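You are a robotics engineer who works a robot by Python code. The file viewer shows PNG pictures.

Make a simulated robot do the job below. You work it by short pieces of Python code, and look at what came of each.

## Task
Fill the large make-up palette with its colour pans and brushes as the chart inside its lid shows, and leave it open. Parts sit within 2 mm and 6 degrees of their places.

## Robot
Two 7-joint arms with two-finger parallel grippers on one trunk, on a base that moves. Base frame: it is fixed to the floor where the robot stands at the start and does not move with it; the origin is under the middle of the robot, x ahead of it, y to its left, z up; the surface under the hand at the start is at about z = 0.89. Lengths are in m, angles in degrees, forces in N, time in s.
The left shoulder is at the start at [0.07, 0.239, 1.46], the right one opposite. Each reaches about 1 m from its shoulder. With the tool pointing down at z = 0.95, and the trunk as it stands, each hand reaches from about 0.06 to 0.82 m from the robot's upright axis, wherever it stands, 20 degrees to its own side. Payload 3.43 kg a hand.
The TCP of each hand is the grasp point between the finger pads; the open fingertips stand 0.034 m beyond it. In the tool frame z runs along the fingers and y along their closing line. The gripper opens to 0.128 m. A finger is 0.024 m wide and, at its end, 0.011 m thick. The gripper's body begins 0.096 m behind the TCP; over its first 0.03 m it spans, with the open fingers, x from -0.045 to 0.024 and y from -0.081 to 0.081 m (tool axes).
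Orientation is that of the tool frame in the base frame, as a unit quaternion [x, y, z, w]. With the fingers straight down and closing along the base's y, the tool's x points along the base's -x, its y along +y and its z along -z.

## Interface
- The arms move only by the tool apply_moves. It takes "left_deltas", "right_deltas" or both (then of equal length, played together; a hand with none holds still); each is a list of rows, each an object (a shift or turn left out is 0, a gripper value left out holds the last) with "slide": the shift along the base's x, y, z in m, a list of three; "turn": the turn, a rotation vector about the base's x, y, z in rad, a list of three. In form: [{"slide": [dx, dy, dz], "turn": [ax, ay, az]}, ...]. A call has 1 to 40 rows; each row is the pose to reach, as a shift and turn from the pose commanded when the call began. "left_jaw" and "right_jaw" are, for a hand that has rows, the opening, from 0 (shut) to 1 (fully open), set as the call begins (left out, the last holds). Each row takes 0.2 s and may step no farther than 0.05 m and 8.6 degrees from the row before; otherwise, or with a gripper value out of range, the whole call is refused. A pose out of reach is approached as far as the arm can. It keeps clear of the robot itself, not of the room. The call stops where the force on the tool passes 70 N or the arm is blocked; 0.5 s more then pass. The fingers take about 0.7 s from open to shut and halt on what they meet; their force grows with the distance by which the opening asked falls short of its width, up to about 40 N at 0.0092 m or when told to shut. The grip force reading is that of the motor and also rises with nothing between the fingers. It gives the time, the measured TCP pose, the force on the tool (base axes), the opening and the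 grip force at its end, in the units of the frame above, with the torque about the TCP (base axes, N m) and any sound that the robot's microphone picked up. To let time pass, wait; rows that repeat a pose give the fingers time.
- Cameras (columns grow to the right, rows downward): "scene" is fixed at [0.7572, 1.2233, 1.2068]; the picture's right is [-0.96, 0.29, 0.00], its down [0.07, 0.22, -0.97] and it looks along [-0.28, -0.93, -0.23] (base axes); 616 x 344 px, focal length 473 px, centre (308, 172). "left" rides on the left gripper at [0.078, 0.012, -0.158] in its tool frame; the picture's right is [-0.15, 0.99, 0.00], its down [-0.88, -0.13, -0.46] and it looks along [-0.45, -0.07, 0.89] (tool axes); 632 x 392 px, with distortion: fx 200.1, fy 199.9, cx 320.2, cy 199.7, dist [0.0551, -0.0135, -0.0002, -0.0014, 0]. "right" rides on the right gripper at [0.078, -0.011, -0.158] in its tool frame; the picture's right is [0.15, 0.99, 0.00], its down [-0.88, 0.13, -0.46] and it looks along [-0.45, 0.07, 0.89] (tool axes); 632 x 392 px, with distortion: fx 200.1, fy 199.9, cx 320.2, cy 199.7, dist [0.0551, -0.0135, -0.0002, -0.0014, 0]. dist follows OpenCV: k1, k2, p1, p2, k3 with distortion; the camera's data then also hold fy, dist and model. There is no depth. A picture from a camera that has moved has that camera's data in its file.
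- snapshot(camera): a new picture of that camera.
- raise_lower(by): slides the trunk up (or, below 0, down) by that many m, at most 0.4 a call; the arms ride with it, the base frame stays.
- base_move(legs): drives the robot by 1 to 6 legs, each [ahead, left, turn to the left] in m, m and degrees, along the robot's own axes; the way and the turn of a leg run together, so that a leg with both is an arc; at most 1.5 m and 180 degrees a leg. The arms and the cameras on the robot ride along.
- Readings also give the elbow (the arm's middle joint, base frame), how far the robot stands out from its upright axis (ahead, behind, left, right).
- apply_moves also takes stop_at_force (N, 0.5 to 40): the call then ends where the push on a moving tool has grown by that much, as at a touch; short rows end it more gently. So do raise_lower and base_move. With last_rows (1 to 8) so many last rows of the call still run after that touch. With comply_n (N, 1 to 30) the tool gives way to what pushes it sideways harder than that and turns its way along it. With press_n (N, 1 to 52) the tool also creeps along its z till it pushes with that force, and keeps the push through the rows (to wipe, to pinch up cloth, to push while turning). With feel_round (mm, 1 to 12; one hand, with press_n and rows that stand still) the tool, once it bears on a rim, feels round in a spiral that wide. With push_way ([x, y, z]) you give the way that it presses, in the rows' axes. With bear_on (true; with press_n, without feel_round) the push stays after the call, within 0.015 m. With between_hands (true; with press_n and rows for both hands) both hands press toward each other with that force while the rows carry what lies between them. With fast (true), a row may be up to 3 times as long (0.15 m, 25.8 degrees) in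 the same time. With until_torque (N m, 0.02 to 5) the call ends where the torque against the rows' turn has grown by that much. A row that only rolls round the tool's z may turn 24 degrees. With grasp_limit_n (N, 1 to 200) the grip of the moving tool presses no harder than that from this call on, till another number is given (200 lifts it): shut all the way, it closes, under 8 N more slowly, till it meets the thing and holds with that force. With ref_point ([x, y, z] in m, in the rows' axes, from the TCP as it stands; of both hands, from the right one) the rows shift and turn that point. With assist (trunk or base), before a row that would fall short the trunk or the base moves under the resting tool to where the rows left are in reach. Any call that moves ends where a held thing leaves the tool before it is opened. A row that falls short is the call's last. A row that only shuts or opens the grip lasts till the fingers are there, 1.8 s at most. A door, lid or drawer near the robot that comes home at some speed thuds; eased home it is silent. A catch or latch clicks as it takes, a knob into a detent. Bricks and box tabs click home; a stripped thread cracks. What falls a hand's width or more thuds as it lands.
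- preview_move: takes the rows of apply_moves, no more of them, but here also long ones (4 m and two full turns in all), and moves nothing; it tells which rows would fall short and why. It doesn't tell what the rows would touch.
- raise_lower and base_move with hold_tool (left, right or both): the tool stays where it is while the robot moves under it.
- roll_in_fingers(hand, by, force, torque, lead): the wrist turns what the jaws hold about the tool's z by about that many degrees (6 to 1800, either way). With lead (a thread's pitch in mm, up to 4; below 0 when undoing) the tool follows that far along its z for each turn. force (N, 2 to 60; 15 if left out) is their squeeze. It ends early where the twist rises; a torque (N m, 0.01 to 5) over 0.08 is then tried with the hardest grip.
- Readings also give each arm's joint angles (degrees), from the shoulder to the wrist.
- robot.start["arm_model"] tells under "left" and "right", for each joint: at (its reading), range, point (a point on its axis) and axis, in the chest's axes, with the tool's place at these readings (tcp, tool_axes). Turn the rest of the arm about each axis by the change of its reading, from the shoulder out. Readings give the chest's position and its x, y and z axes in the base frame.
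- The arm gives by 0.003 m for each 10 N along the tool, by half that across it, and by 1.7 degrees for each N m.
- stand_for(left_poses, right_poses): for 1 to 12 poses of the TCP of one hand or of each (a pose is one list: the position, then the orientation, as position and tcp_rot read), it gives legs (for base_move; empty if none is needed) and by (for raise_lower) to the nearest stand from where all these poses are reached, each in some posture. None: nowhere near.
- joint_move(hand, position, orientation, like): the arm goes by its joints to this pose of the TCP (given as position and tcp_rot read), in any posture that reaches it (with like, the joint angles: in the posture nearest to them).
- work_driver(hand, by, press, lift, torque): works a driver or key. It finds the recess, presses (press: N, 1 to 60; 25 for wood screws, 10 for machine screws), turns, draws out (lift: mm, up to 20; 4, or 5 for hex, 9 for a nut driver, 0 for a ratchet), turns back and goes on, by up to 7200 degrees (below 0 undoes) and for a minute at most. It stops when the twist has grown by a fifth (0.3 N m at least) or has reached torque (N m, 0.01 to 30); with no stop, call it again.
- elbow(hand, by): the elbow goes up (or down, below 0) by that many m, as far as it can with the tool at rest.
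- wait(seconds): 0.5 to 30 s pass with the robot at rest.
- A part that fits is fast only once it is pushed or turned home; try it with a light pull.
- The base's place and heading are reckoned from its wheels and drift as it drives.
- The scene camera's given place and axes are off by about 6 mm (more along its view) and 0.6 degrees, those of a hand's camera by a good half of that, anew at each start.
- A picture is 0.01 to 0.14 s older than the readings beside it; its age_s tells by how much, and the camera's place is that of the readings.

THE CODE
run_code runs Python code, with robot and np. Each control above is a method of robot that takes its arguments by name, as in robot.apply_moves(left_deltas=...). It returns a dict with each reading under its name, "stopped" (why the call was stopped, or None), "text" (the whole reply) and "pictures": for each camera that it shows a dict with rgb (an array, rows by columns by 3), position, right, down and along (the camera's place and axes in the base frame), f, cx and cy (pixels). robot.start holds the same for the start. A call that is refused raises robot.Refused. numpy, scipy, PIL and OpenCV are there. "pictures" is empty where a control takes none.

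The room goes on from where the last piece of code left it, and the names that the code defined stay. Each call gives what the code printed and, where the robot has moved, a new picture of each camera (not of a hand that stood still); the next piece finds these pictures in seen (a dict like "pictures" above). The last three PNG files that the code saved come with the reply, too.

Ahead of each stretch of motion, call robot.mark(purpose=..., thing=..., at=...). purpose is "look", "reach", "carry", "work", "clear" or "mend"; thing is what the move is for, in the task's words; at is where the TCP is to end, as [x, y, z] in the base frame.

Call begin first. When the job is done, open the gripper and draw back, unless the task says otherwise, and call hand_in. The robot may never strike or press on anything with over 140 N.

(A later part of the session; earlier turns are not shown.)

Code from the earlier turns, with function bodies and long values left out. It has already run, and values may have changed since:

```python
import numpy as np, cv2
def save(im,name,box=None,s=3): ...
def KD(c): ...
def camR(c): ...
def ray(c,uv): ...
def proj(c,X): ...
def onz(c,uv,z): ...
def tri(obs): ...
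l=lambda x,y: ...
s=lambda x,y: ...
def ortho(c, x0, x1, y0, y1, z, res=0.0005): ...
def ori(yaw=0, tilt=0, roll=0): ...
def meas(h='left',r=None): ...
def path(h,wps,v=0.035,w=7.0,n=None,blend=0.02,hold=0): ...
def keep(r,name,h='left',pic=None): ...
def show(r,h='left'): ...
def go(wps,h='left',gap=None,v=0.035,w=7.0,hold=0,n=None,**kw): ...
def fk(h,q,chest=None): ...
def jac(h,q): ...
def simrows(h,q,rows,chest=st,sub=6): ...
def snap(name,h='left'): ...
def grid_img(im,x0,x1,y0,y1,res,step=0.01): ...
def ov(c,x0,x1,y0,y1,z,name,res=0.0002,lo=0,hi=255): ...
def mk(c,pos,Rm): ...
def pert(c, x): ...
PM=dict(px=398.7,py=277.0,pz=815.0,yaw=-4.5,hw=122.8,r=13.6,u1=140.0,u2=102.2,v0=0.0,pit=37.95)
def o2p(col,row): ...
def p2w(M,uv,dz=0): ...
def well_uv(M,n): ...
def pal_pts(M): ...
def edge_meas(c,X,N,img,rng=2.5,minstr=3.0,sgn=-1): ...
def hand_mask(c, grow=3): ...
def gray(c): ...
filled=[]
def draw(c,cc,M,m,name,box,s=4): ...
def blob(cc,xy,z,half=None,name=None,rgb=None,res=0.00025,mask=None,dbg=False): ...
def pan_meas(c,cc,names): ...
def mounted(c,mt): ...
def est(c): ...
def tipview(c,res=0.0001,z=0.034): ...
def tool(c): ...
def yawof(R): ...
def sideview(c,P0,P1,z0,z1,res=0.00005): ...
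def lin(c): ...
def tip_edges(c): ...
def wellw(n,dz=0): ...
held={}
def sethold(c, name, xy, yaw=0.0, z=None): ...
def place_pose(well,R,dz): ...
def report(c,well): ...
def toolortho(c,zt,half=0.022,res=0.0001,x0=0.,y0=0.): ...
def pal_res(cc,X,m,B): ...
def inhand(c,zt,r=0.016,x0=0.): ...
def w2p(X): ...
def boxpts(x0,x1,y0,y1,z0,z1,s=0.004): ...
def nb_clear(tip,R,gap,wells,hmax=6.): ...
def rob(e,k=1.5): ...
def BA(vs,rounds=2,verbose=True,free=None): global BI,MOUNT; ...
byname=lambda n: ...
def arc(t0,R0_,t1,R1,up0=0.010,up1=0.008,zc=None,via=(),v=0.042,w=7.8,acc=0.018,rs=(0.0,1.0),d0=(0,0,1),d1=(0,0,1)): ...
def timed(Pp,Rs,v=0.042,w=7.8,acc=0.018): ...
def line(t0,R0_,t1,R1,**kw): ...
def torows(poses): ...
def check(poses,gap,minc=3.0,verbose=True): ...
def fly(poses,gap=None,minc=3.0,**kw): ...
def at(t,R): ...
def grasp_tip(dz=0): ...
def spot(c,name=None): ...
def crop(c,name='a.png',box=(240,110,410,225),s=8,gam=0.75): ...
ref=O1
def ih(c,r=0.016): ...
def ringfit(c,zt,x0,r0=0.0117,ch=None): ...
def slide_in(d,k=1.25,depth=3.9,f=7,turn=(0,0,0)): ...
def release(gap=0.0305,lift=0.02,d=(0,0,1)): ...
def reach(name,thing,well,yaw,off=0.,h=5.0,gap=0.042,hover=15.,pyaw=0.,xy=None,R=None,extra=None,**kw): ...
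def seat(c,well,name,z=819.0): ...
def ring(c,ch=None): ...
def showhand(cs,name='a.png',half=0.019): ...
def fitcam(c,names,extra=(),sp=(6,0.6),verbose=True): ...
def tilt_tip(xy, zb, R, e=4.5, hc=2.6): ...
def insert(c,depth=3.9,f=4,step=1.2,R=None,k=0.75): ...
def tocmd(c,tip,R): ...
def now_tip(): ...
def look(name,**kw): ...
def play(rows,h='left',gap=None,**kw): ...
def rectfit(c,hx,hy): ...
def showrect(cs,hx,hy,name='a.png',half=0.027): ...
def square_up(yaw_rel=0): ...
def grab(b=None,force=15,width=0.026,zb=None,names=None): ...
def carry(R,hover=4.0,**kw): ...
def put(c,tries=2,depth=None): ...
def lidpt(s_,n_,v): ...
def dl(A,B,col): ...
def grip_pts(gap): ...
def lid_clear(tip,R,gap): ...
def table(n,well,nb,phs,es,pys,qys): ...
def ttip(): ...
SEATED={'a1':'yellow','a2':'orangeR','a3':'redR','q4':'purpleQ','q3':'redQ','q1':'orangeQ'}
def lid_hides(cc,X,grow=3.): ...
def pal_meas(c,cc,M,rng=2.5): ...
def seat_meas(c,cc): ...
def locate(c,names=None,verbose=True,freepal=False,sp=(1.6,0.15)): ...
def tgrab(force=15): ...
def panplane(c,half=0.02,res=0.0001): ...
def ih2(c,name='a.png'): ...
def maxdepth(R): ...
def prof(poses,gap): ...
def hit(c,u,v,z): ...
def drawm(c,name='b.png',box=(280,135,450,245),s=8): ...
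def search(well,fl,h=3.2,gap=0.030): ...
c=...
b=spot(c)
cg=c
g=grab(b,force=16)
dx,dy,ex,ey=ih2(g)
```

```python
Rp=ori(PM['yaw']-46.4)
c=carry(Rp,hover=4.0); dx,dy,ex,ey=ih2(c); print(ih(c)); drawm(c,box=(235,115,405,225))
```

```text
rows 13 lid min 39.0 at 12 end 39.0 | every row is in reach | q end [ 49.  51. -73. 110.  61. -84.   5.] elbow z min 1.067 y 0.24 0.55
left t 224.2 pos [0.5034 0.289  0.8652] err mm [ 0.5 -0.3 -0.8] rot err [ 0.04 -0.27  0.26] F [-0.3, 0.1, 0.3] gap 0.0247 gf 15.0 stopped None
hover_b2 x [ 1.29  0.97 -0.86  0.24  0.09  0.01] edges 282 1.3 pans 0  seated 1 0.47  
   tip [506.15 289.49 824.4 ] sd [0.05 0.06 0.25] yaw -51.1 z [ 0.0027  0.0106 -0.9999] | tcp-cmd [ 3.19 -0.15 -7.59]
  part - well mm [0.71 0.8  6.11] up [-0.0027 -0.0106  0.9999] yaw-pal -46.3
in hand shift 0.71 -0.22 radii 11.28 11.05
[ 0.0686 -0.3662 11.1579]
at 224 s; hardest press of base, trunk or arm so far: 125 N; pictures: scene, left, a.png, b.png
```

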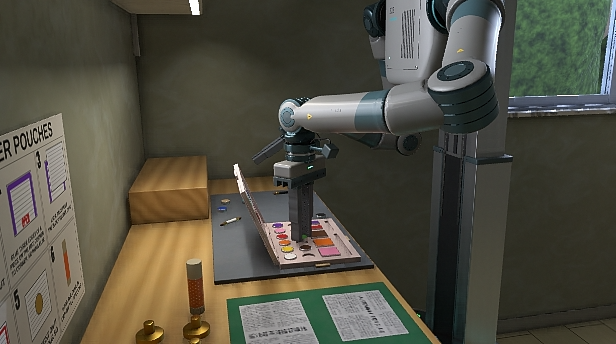

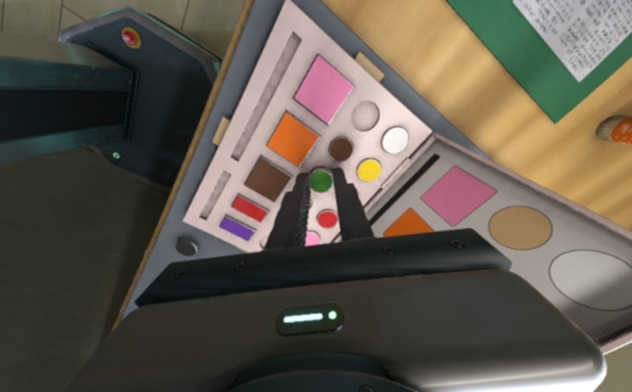

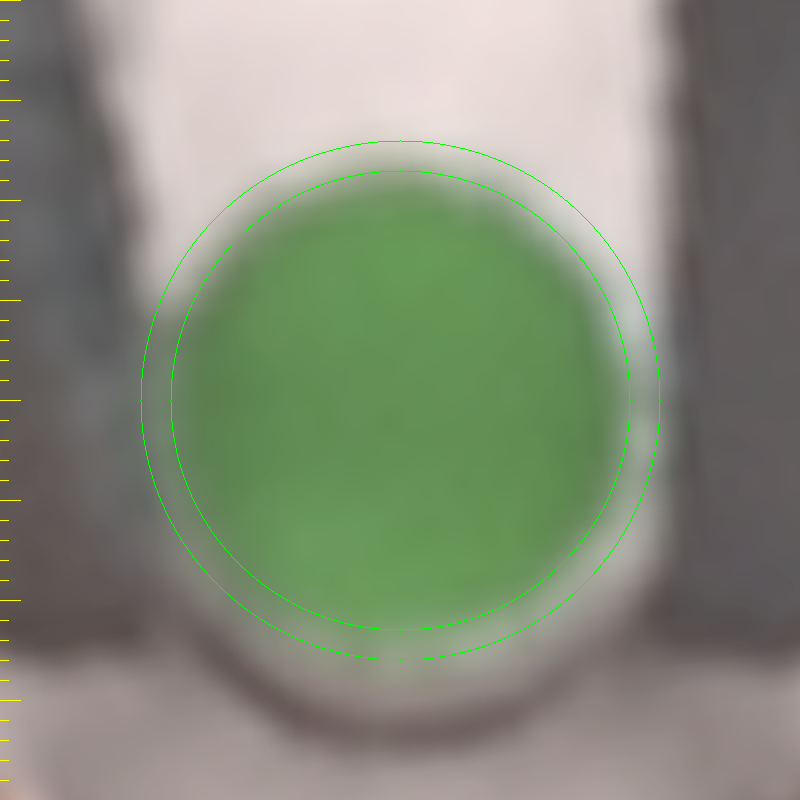

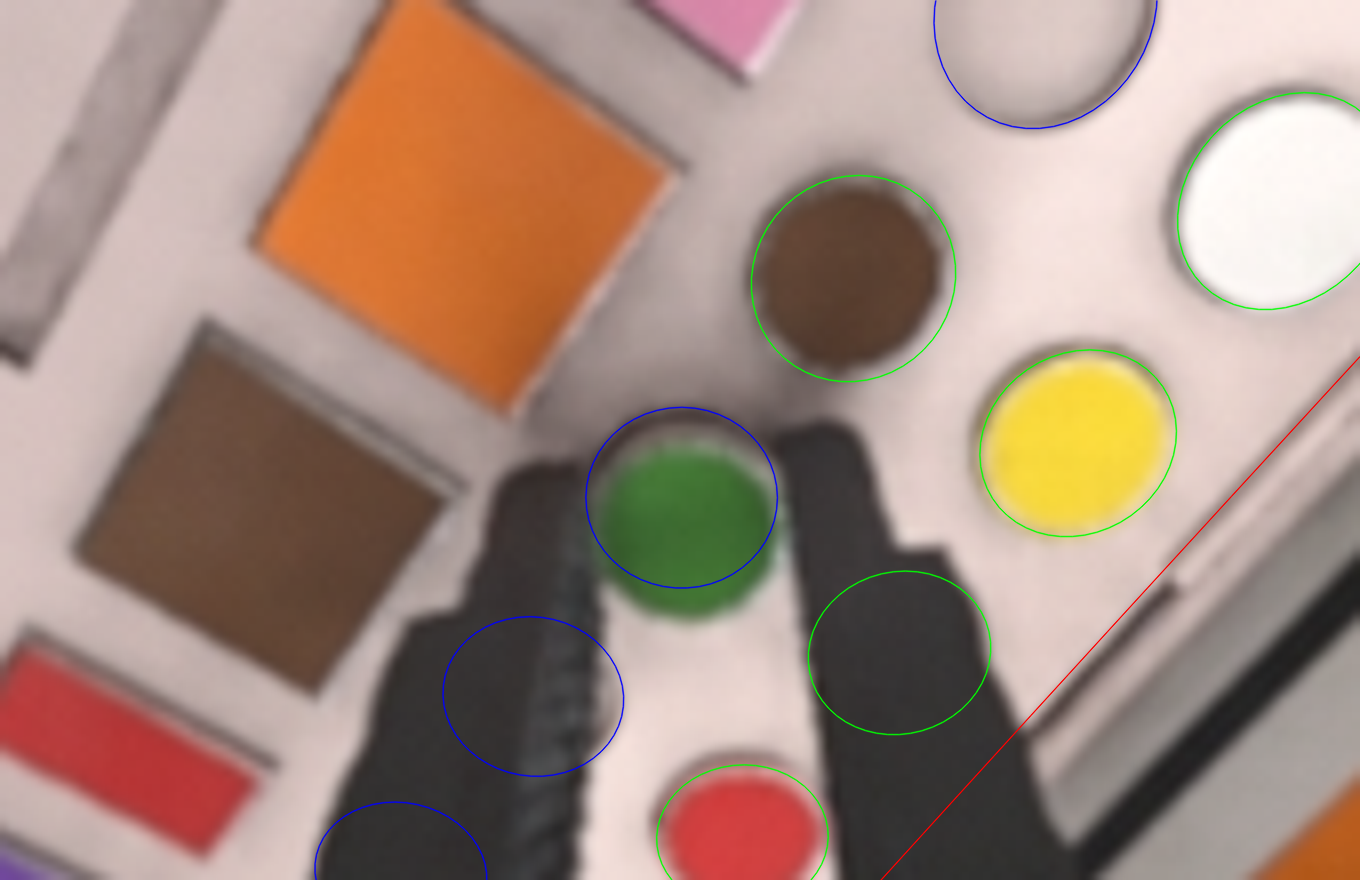

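```python
held['o'][0]=-0.00027; held['o'][1]=-0.0002; report(c,'b2'); print(nb_clear(place_pose('b2',Rp,-3),Rp,0.030,filled))
c=insert(c,depth=3.0,k=0.85); drawm(c,box=(235,115,405,225))
```

```text
part - well mm [0.44 1.06 6.11] up [-0.0027 -0.0106  0.9999] yaw-pal -46.3
1.5354689864564595
left t 226.1 pos [0.5028 0.2896 0.8565] err mm [ 0.2  0.8 -0.4] rot err [-0.41 -0.16  0.17] F [0.7, 0.5, 0.1] gap 0.0247 gf 15.0 stopped None
in_b2 x [1.03 0.96 0.1  0.26 0.13 0.06] edges 286 1.24 pans 0  seated 2 0.38  
   tip [504.89 288.89 815.07] sd [0.04 0.05 0.22] yaw -51.07 z [-0.0014  0.0006 -1.    ] | tcp-cmd [ 2.34  0.11 -7.8 ]
  part - well mm [-0.83  0.43 -3.21] up [ 0.0014 -0.0006  1.    ] yaw-pal -46.28
at 226 s; hardest press of base, trunk or arm so far: 125 N; pictures: scene, left, b.png
```

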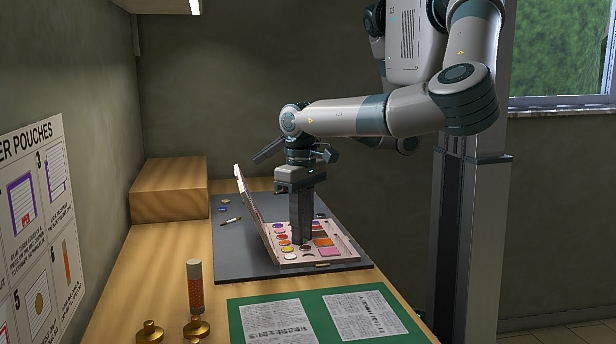

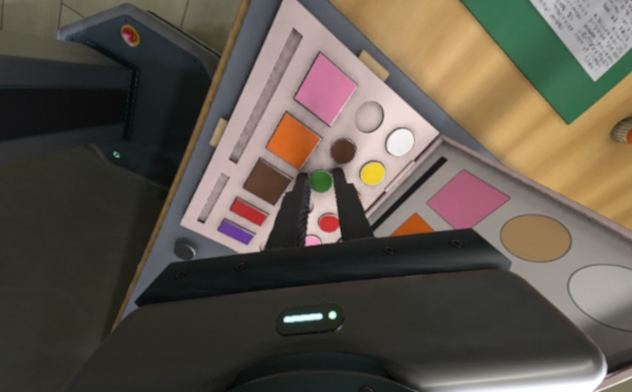

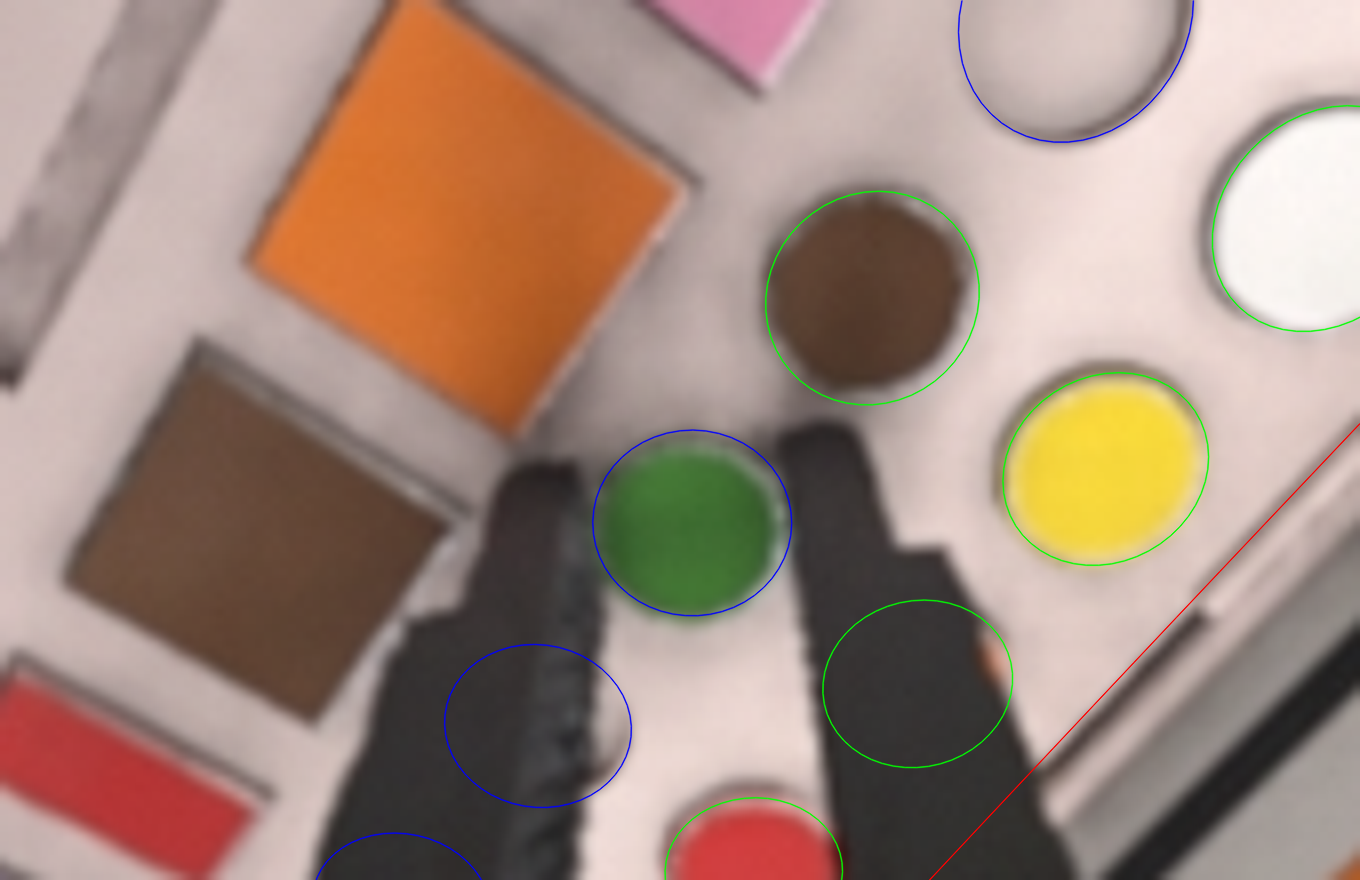

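```python
r=release(gap=0.030,lift=0.018)
c=look('after_b2',names=[]); drawm(c,box=(235,115,405,225)); seat(c,'b2','green')
def search2(well,fl,h=3.2,gap=0.030,ys=range(-95,96,3)):
    out=[]
    for y in ys:
        R=ori(PM['yaw']+y); nb=[(nb_clear(wellw(well,-3)-R.apply(np.array([-off,0,h])*1e-3),R,gap,fl),off) for off in np.arange(-7,7.1,0.5)]
        b=max(nb)
        if b[0]>1.2: out.append((y,float(b[1]),round(float(b[0]),1)))
    return out
fl=list(filled)
for w in('b3','b4','b5','b0'):
    print(w,search2(w,fl)); fl.append(w)
```

```text
left t 228.2 pos [0.5032 0.2885 0.8748] err mm [ 0.6 -0.3 -0.1] rot err [-0.41 -0.16  0.17] F [-0.5, 0.3, 0.3] gap 0.0303 gf 0.0 stopped None
after_b2 x [ 2.81  1.16  0.41  0.2   0.08 -0.05] edges 285 1.31 pans 0  seated 1 0.28  
   tip [505.58 290.09 832.76] sd [0.06 0.06 0.26] yaw -51.25 z [-0.0003  0.0002 -1.    ] | tcp-cmd [ 3.    1.32 -8.12]
b2 green not seen
b3 [(-38, -3.0, 1.7), (-35, -4.0, 1.7), (-32, -5.5, 1.7), (-29, -6.5, 1.7), (-26, -7.0, 1.2)]
b4 [(-38, -3.0, 1.9), (-35, -4.0, 1.7), (-32, -5.5, 1.7), (-29, -6.5, 1.7), (-26, -7.0, 1.2)]
b5 [(-41, -2.0, 1.7), (-38, -3.0, 1.9), (-35, -4.0, 1.7), (-32, -5.5, 1.7), (-29, -6.5, 1.7), (-26, -7.0, 1.2)]
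b0 [(28, -7.0, 1.6), (31, -5.5, 1.6), (34, -4.5, 1.8), (37, -3.5, 1.8)]
at 228 s; hardest press of base, trunk or arm so far: 125 N; pictures: scene, left, b.png
```

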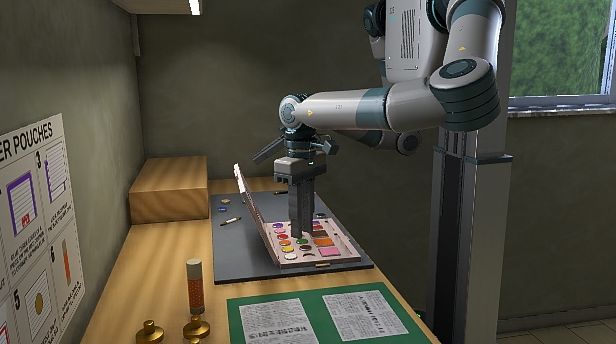

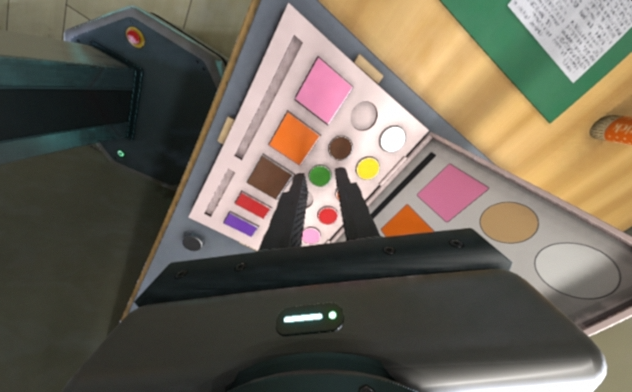

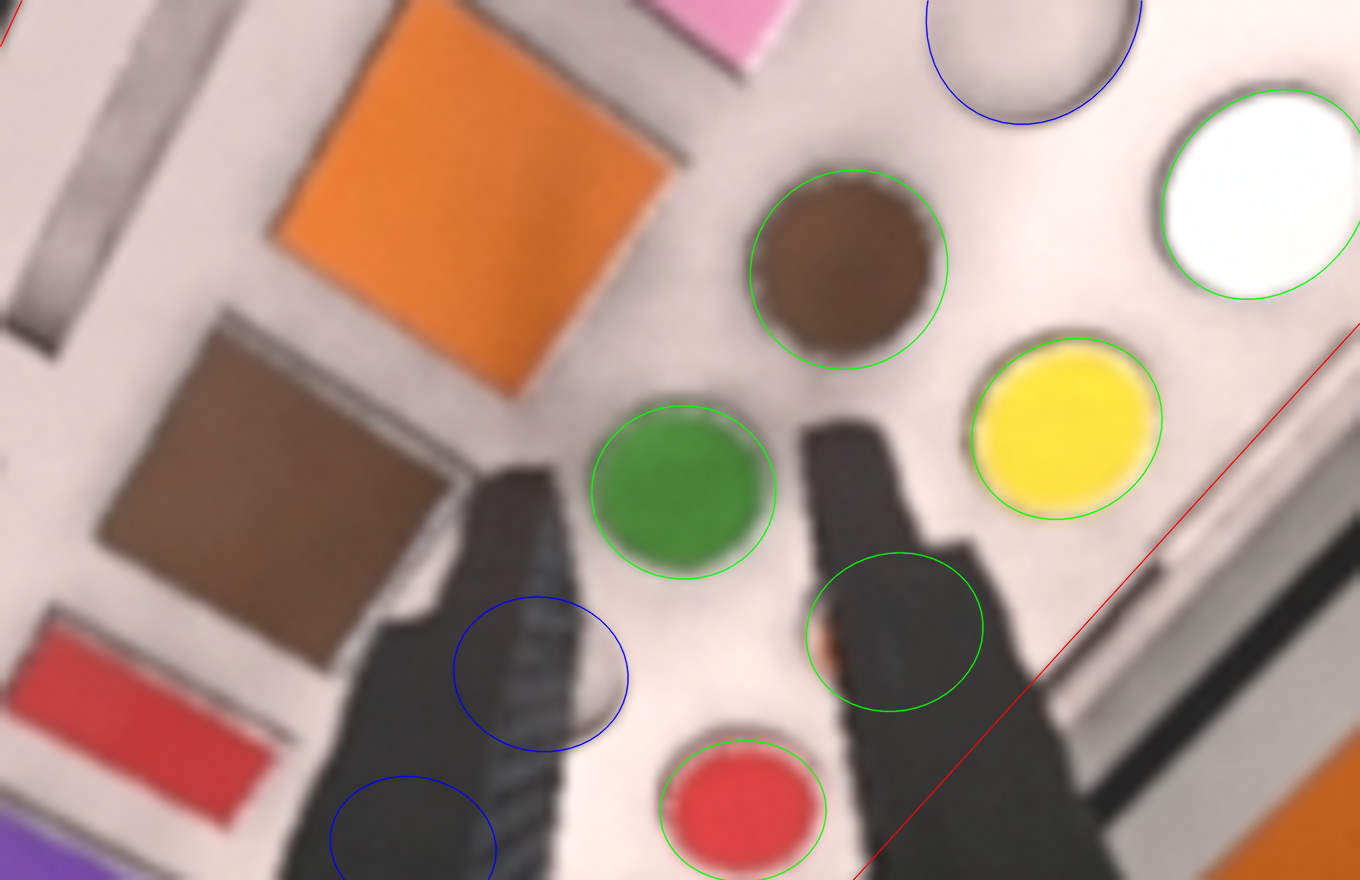

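```python
c=reach('teal','teal round colour pan','b3',-45,-4.3,3.2,0.036,14.0,via=[(0.505,0.26,0.845),(0.51,0.13,0.846),(0.56,-0.05,0.844),(0.572,-0.086,0.836)])
b=spot(c); cg=c; crop(c,'b.png')
```

```text
rows 12 lid min 24.3 at 4 end 157.8 | every row is in reach | q end [ 56.   2. -77.  77.  54. -92.  25.] elbow z min 1.104 y 0.22 0.55
left t 231.8 pos [ 0.5696 -0.0881  0.8625] err mm [-0.5 -0.4 -0.1] rot err [ 0.18 -0.28 -0.01] F [0.0, -0.6, 0.0] gap 0.0356 gf 0.1 stopped None
over_teal x [ 1.07  0.15  0.2   0.   -0.05  0.  ] edges 0  pans 1 0.01 seated 0  pal moved [0. 0. 0.] 
   tip [572.57 -88.14 820.39] sd [0.58 0.27 0.87] yaw -44.95 z [ 0.0056  0.0053 -1.    ] | tcp-cmd [ 2.25 -0.65 -8.22]
teal seen at [569.24 -83.57] map [570.08 -83.3 ] area 384 a2 80.78 a4 27.48
at 232 s; hardest press of base, trunk or arm so far: 125 N; pictures: scene, left, b.png
```

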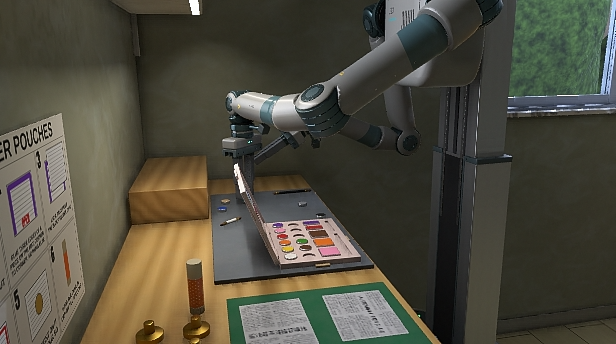

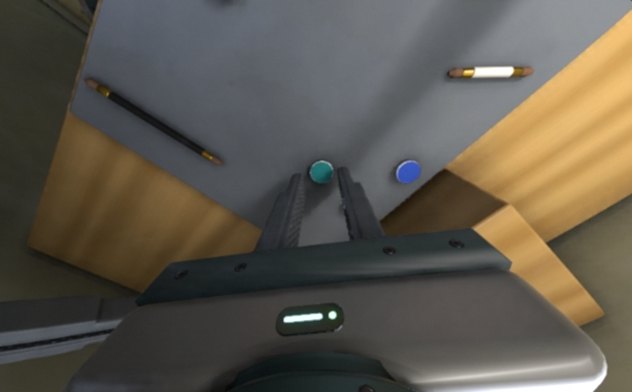

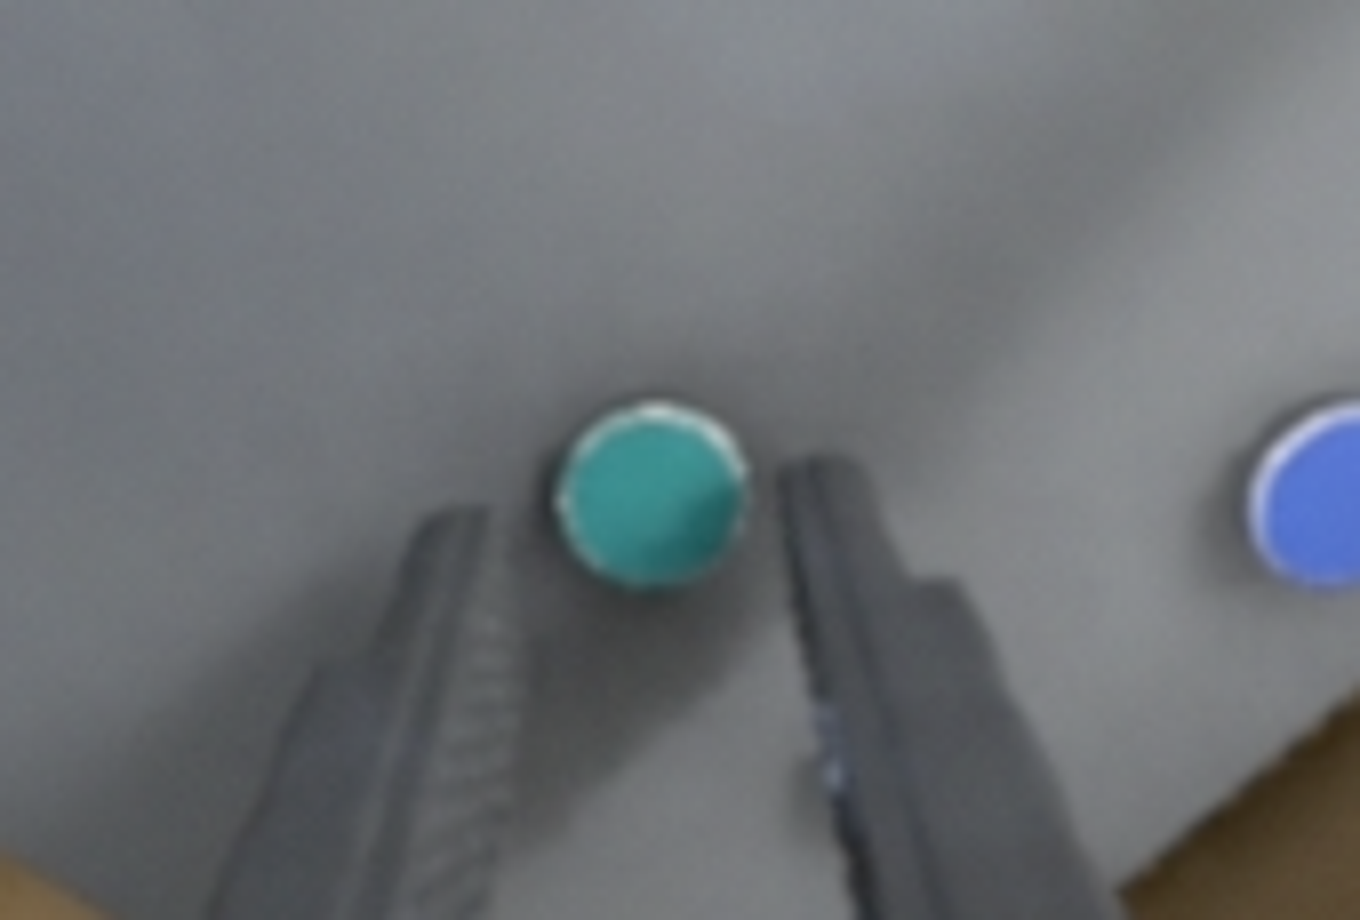

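```python
g=grab(b,force=16); square_up(); print(ih(g)); _=ih2(g)
```

```text
rows 3 lid min 158.2 at 2 end 158.2 | every row is in reach | q end [ 55.   2. -77.  76.  53. -91.  25.] elbow z min 1.101 y 0.22 0.22
left t 232.7 pos [ 0.5706 -0.0849  0.8476] err mm [ 0.6  1.1 -1.1] rot err [-0.23 -0.27  0.11] F [0.4, -0.2, 0.1] gap 0.0356 gf 0.1 stopped None
left t 233.7 pos [ 0.571  -0.0847  0.8471] err mm [ 1.   1.3 -1.6] rot err [-0.19 -0.16  0.11] F [0.2, -0.9, 0.0] gap 0.0252 gf 14.9 stopped None
grip_teal x [ 0.22  1.08  0.03  0.03 -0.01  0.02] edges 0  pans 1 0.01 seated 0   
   tip [572.54 -86.02 806.35] sd [0.59 0.27 0.86] yaw -45.07 z [-0.0007 -0.0013 -1.    ] | tcp-cmd [ 2.53 -0.02 -8.37]
held [ 4.07 -0.6   3.05]
[ 3.1876 -0.291  11.7274]
in hand shift -0.88 -0.14 radii 11.9 11.6
at 234 s; hardest press of base, trunk or arm so far: 125 N; pictures: scene, left, a.png
```

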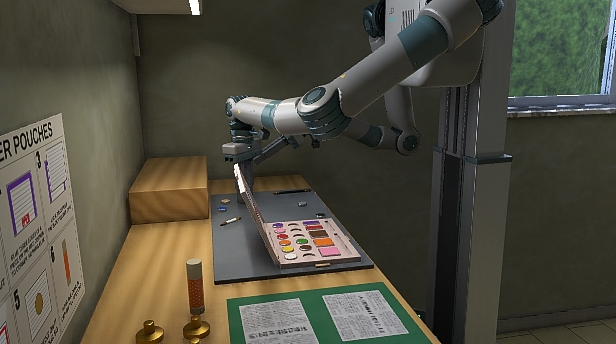

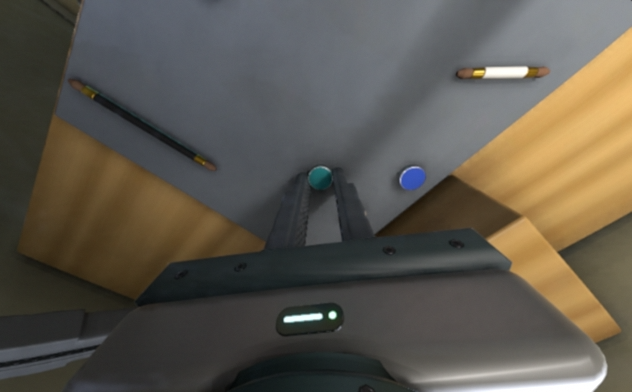

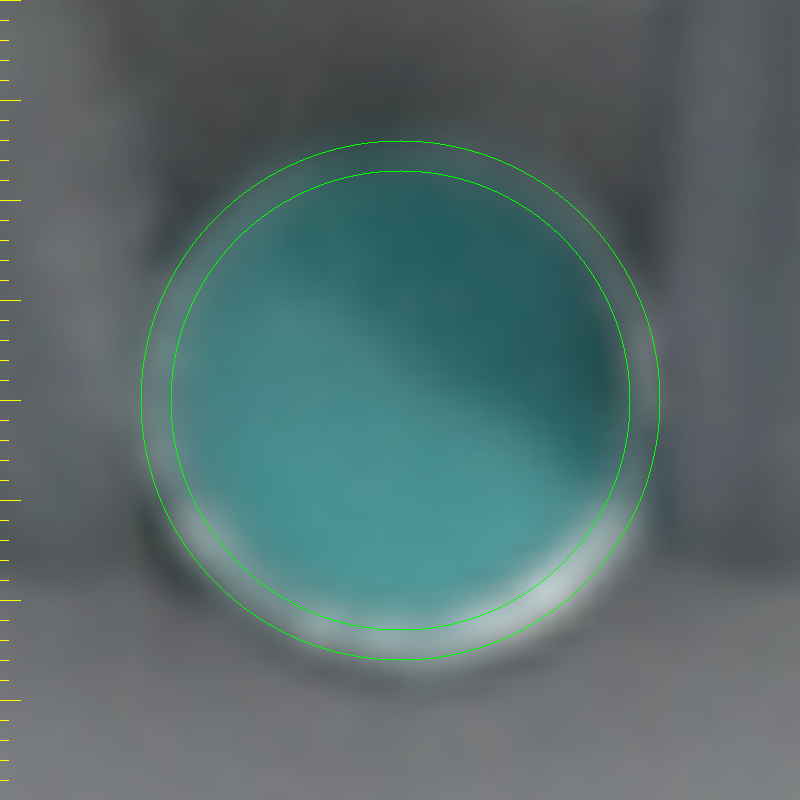

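```python
def bestyaw(well,ys,gap=0.030,dz=-3):
    sc=[(round(float(nb_clear(place_pose(well,ori(PM['yaw']+y),dz),ori(PM['yaw']+y),gap,filled)),2),float(y)) for y in ys]; print(sorted(sc)[-4:]); return max(sc)[1]
held['o'][0]=0.0035; held['o'][1]=-0.0002
y=bestyaw('b3',np.arange(-44,-28,0.5)); Rp=ori(PM['yaw']+y); t1=place_pose('b3',Rp,4)
c=carry(Rp,hover=4.0,via=[(0.57,-0.08,0.838),(0.515,0.09,0.844),(0.503,0.19,0.844),(t1[0],t1[1]-0.004,0.842)]); dx,dy,ex,ey=ih2(c); print(ih(c)); drawm(c,box=(235,115,405,225))
```

```text
[(1.56, -36.0), (1.65, -37.5), (1.76, -36.5), (1.85, -37.0)]
rows 12 lid min 31.3 at 7 end 37.1 | every row is in reach | q end [ 47.  46. -71. 111.  59. -87.  18.] elbow z min 1.1 y 0.22 0.53
left t 237.4 pos [0.5018 0.2484 0.8633] err mm [-1.   0.3 -0.9] rot err [-0.31 -0.12 -0.13] F [-0.6, 0.2, 0.3] gap 0.0252 gf 14.9 stopped None
hover_b3 x [ 1.09  2.23 -1.5   0.23  0.23 -0.07] edges 237 1.26 pans 0  seated 3 0.2  
   tip [505.32 248.82 821.73] sd [0.05 0.08 0.18] yaw -42.08 z [-0.0071 -0.0003 -1.    ] | tcp-cmd [ 2.79  0.73 -8.48]
  part - well mm [0.   0.75 3.91] up [0.0071 0.0003 1.    ] yaw-pal -37.29
in hand shift 0.51 -0.14 radii 11.5 11.41
[ 4.0101 -0.3362 11.4512]
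at 237 s; hardest press of base, trunk or arm so far: 125 N; pictures: scene, left, a.png, b.png
```

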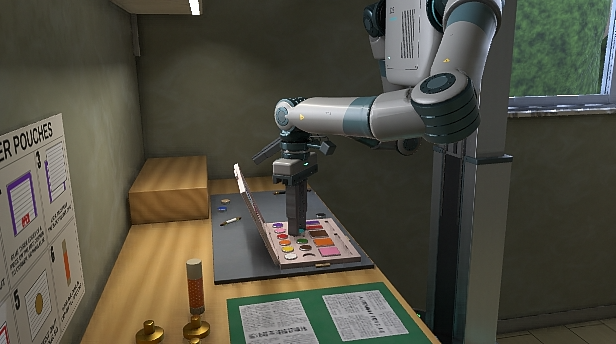

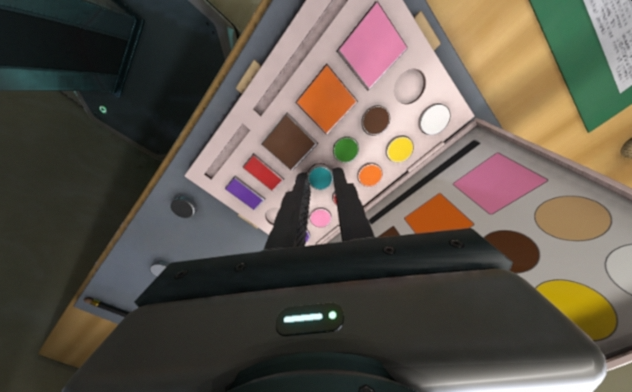

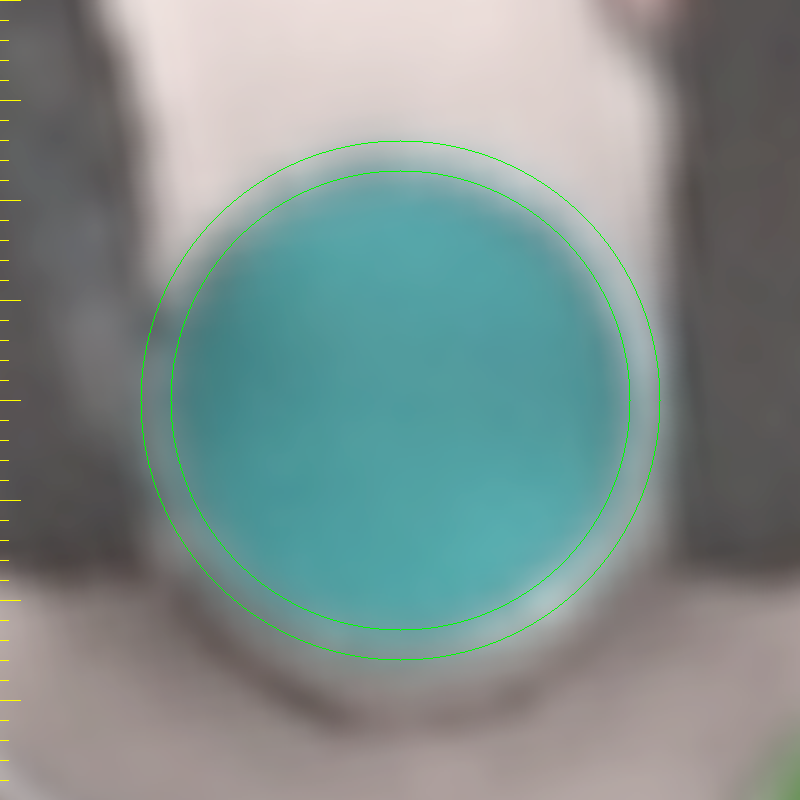

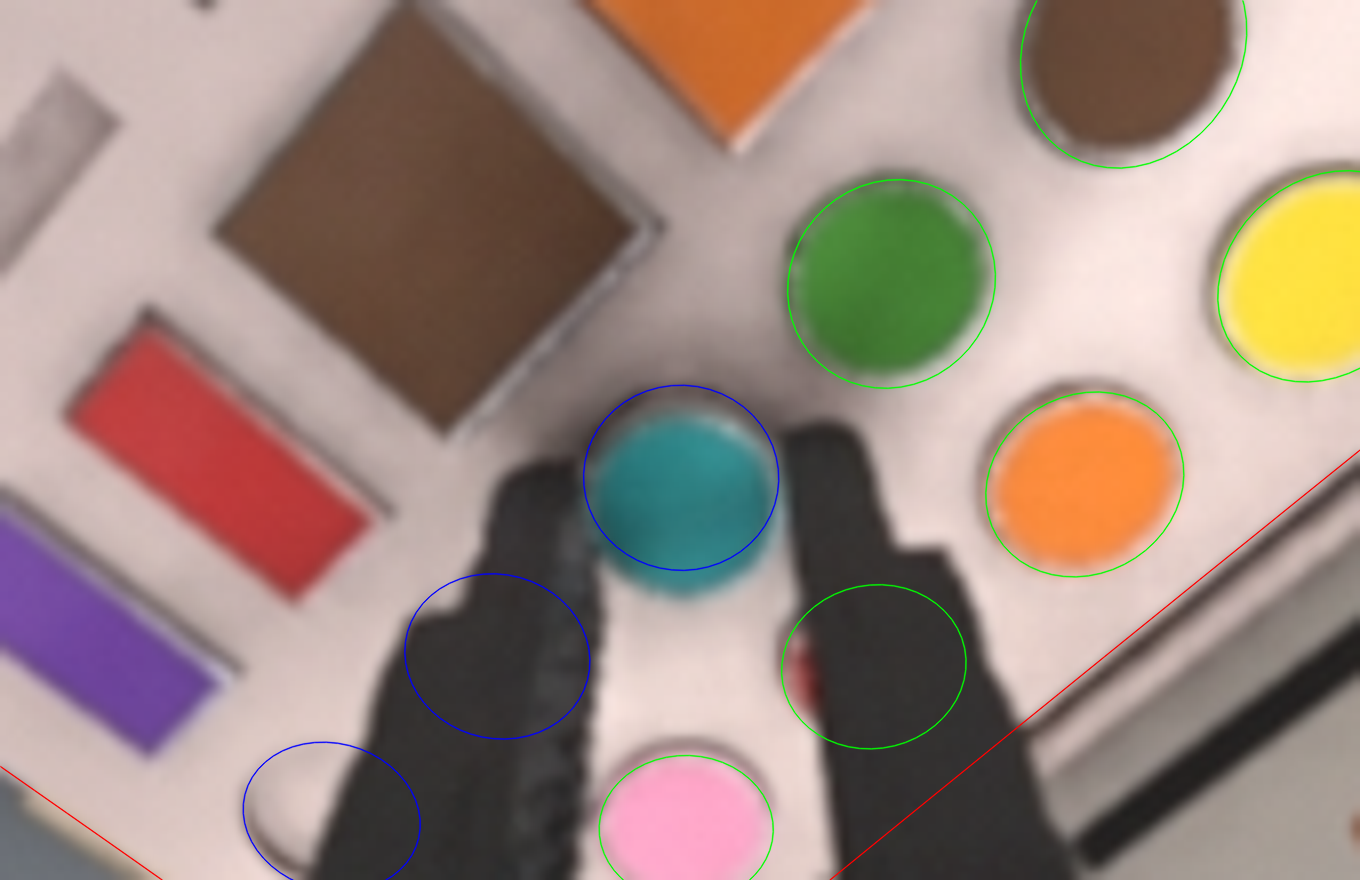

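```python
held['o'][0]=0.0037; report(c,'b3'); print(nb_clear(place_pose('b3',Rp,-3),Rp,0.030,filled))
c=insert(c,depth=2.8,k=0.8); drawm(c,box=(235,115,405,225))
```

```text
part - well mm [-0.14  0.89  3.91] up [0.0071 0.0003 1.    ] yaw-pal -37.29
1.6518893181009577
left t 239.0 pos [0.5033 0.2473 0.8566] err mm [ 0.7 -0.1 -0.9] rot err [-0.31 -0.04 -0.19] F [0.9, -1.0, 0.2] gap 0.0252 gf 14.5 stopped None
in_b3 x [ 2.17  1.16 -1.07  0.16  0.27 -0.08] edges 242 1.57 pans 0  seated 3 0.21  
   tip [504.93 248.07 814.9 ] sd [0.04 0.07 0.17] yaw -42.11 z [-0.0068 -0.0006 -1.    ] | tcp-cmd [ 2.53  0.71 -8.62]
  part - well mm [-0.53  0.14 -2.92] up [0.0068 0.0006 1.    ] yaw-pal -37.32
at 239 s; hardest press of base, trunk or arm so far: 125 N; pictures: scene, left, b.png
```

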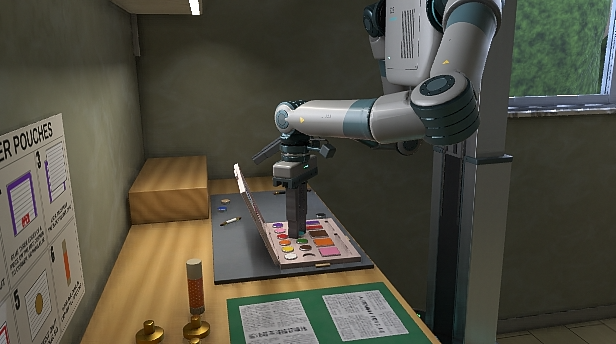

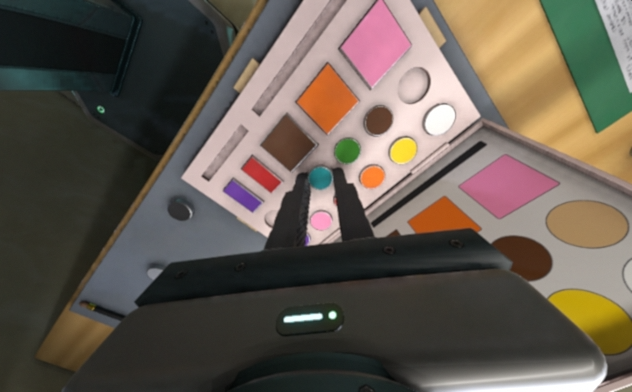

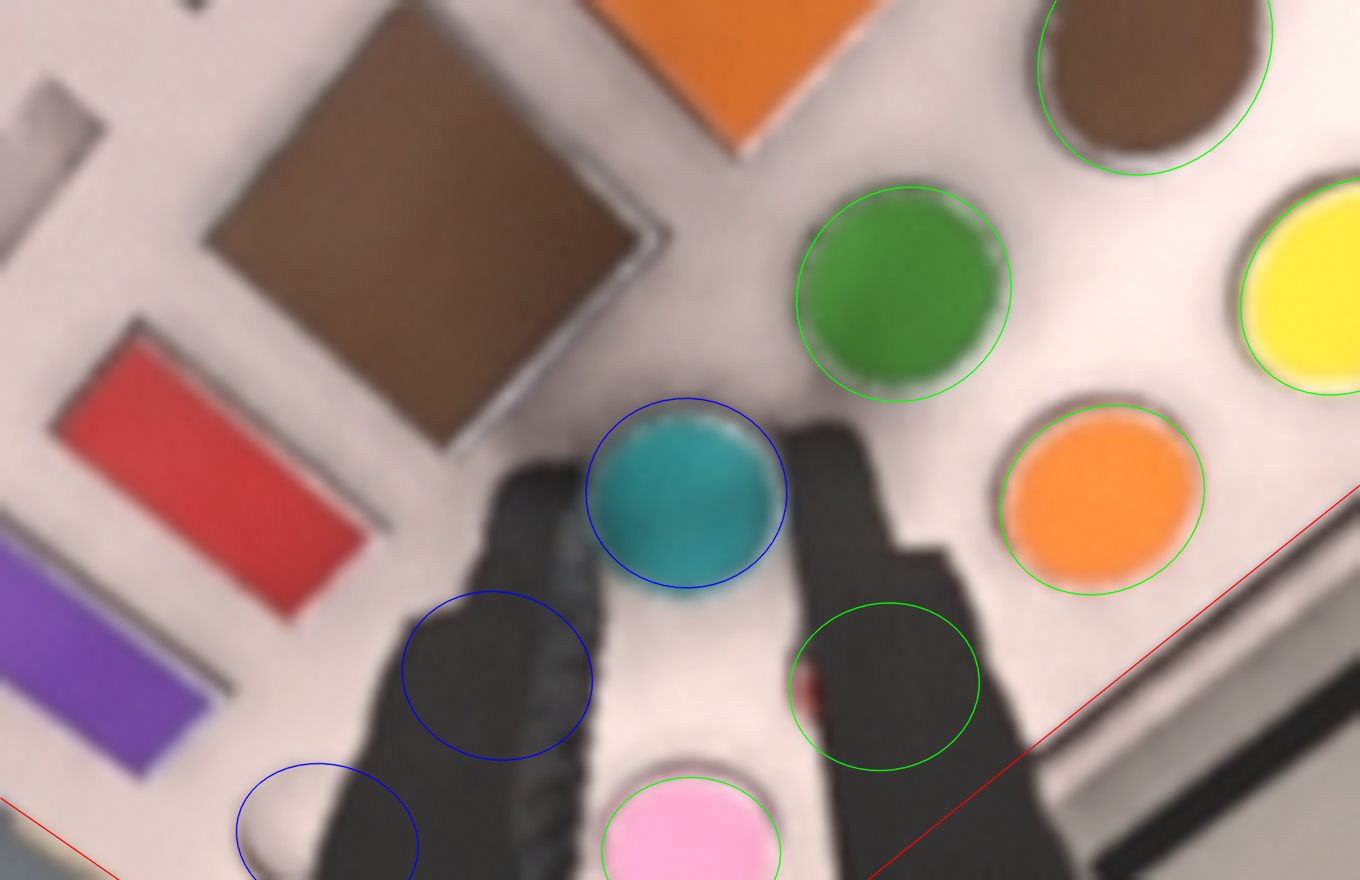

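```python
r=release(gap=0.030,lift=0.018)
c=look('after_b3',names=[]); drawm(c,box=(235,115,405,225))
ov(est(cg),0.52,0.74,-0.16,0.13,0.8033,'a.png',res=0.0003,hi=200)
```

```text
left t 240.7 pos [0.5027 0.2466 0.8744] err mm [ 0.1 -0.8 -1.1] rot err [-0.27  0.07  0.42] F [0.0, 0.0, -0.6] gap 0.03 gf 0.0 stopped None
after_b3 x [ 2.43  1.77 -0.15  0.17  0.14 -0.03] edges 240 1.25 pans 0  seated 3 0.2  
   tip [505.06 248.09 832.2 ] sd [0.06 0.09 0.19] yaw -41.59 z [-0.0072 -0.0008 -1.    ] | tcp-cmd [ 2.67  0.73 -9.31]
at 241 s; hardest press of base, trunk or arm so far: 125 N; pictures: scene, left, b.png, a.png
```

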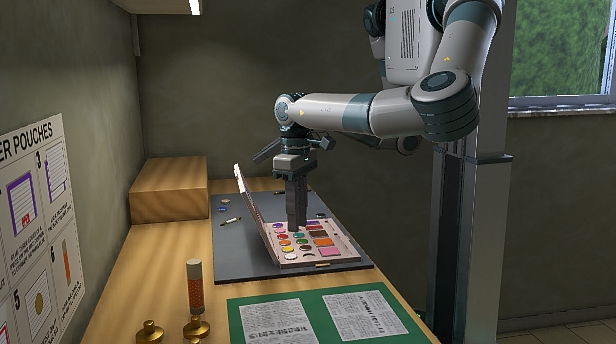

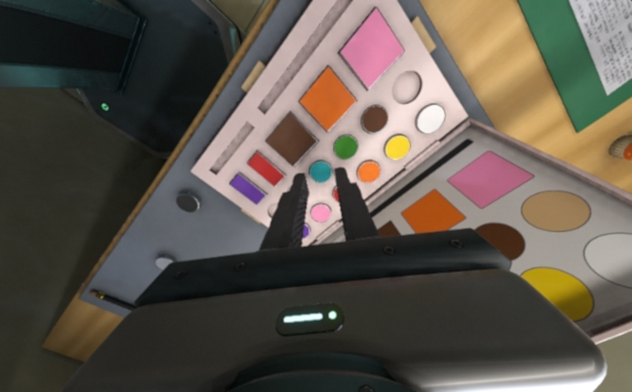

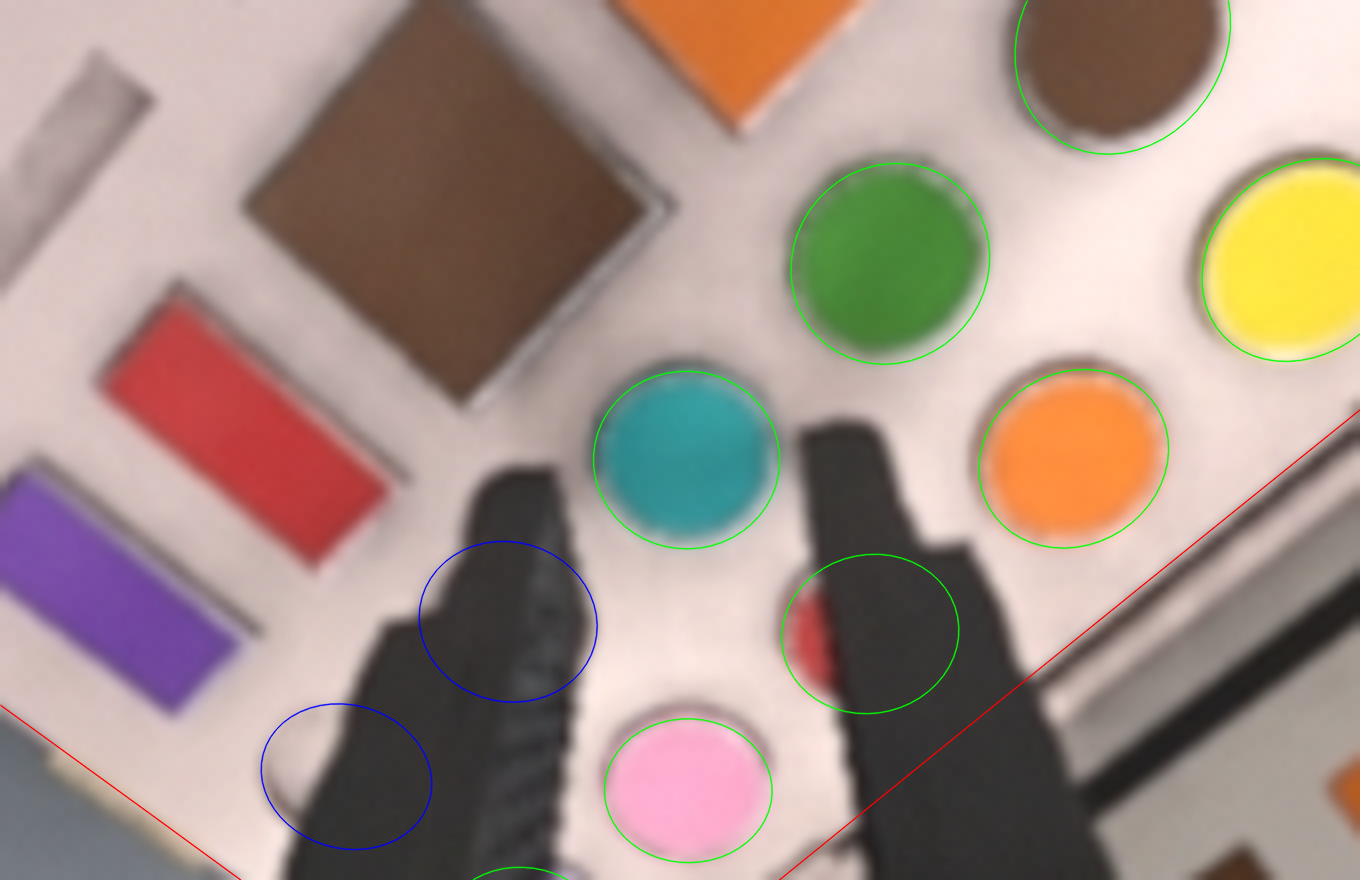

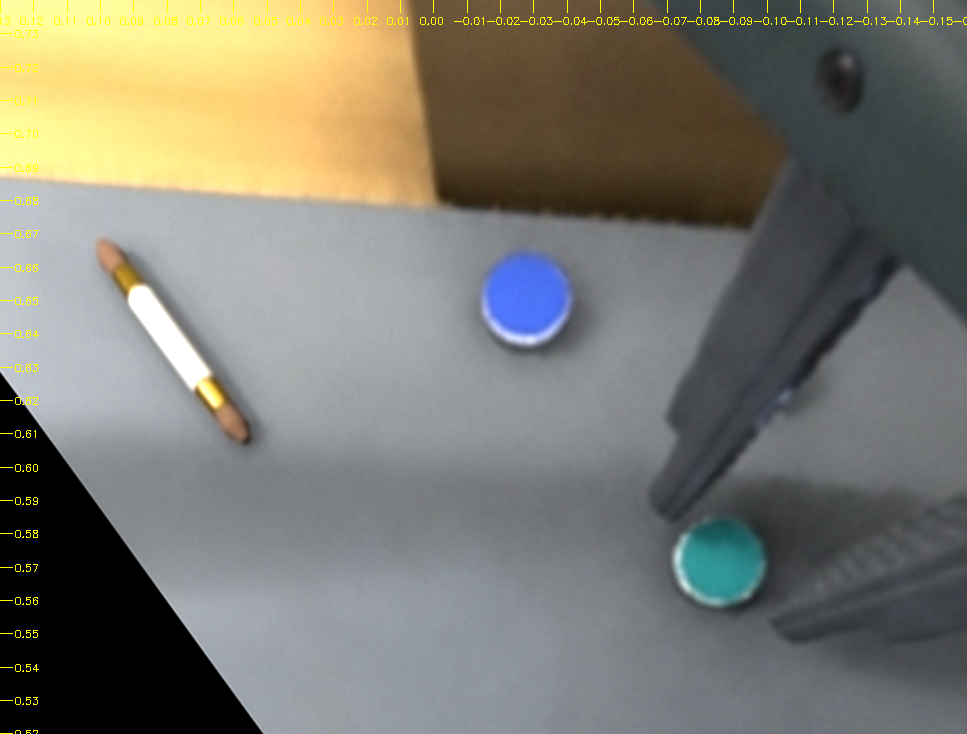

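```python
SEATED.update(b2='green',b3='teal')
c=reach('blue','blue round colour pan','b4',-6,-4.0,3.2,0.036,14.0,via=[(0.503,0.22,0.845),(0.51,0.10,0.846),(0.61,-0.01,0.844),(0.647,-0.027,0.836)],rs=(0.1,0.85))
b=spot(c); cg=c; crop(c,'b.png')
```

```text
rows 11 lid min 27.2 at 4 end 92.8 | every row is in reach | q end [ 56.   3. -69.  66.  52. -91.  50.] elbow z min 1.093 y 0.23 0.52
left t 244.2 pos [ 0.6482 -0.0286  0.8613] err mm [ 0.8  0.3 -2.5] rot err [ 0.14 -0.03  0.13] F [-0.3, -0.7, 0.5] gap 0.0358 gf 0.1 stopped None
over_blue x [-0.09 -0.5   0.06 -0.02  0.   -0.01] edges 0  pans 1 0.01 seated 0  pal moved [0. 0. 0.] 
   tip [651.12 -29.18 820.22] sd [0.36 0.43 0.88] yaw -6.06 z [ 0.003   0.0018 -1.    ] | tcp-cmd [ 3.65 -0.38 -9.59]
Traceback (most recent call last):
  File "code116", line 3, in <module>
    b=spot(c); cg=c; crop(c,'b.png')
  File "code38", line 57, in spot
    for it in range(2): b=blob(est(c),p,ZP[0],name=name); p=b['X'][:2]*1e3
                                                            ~^^^^^
TypeError: 'NoneType' object is not subscriptable
at 244 s; hardest press of base, trunk or arm so far: 125 N; pictures: scene, left
```

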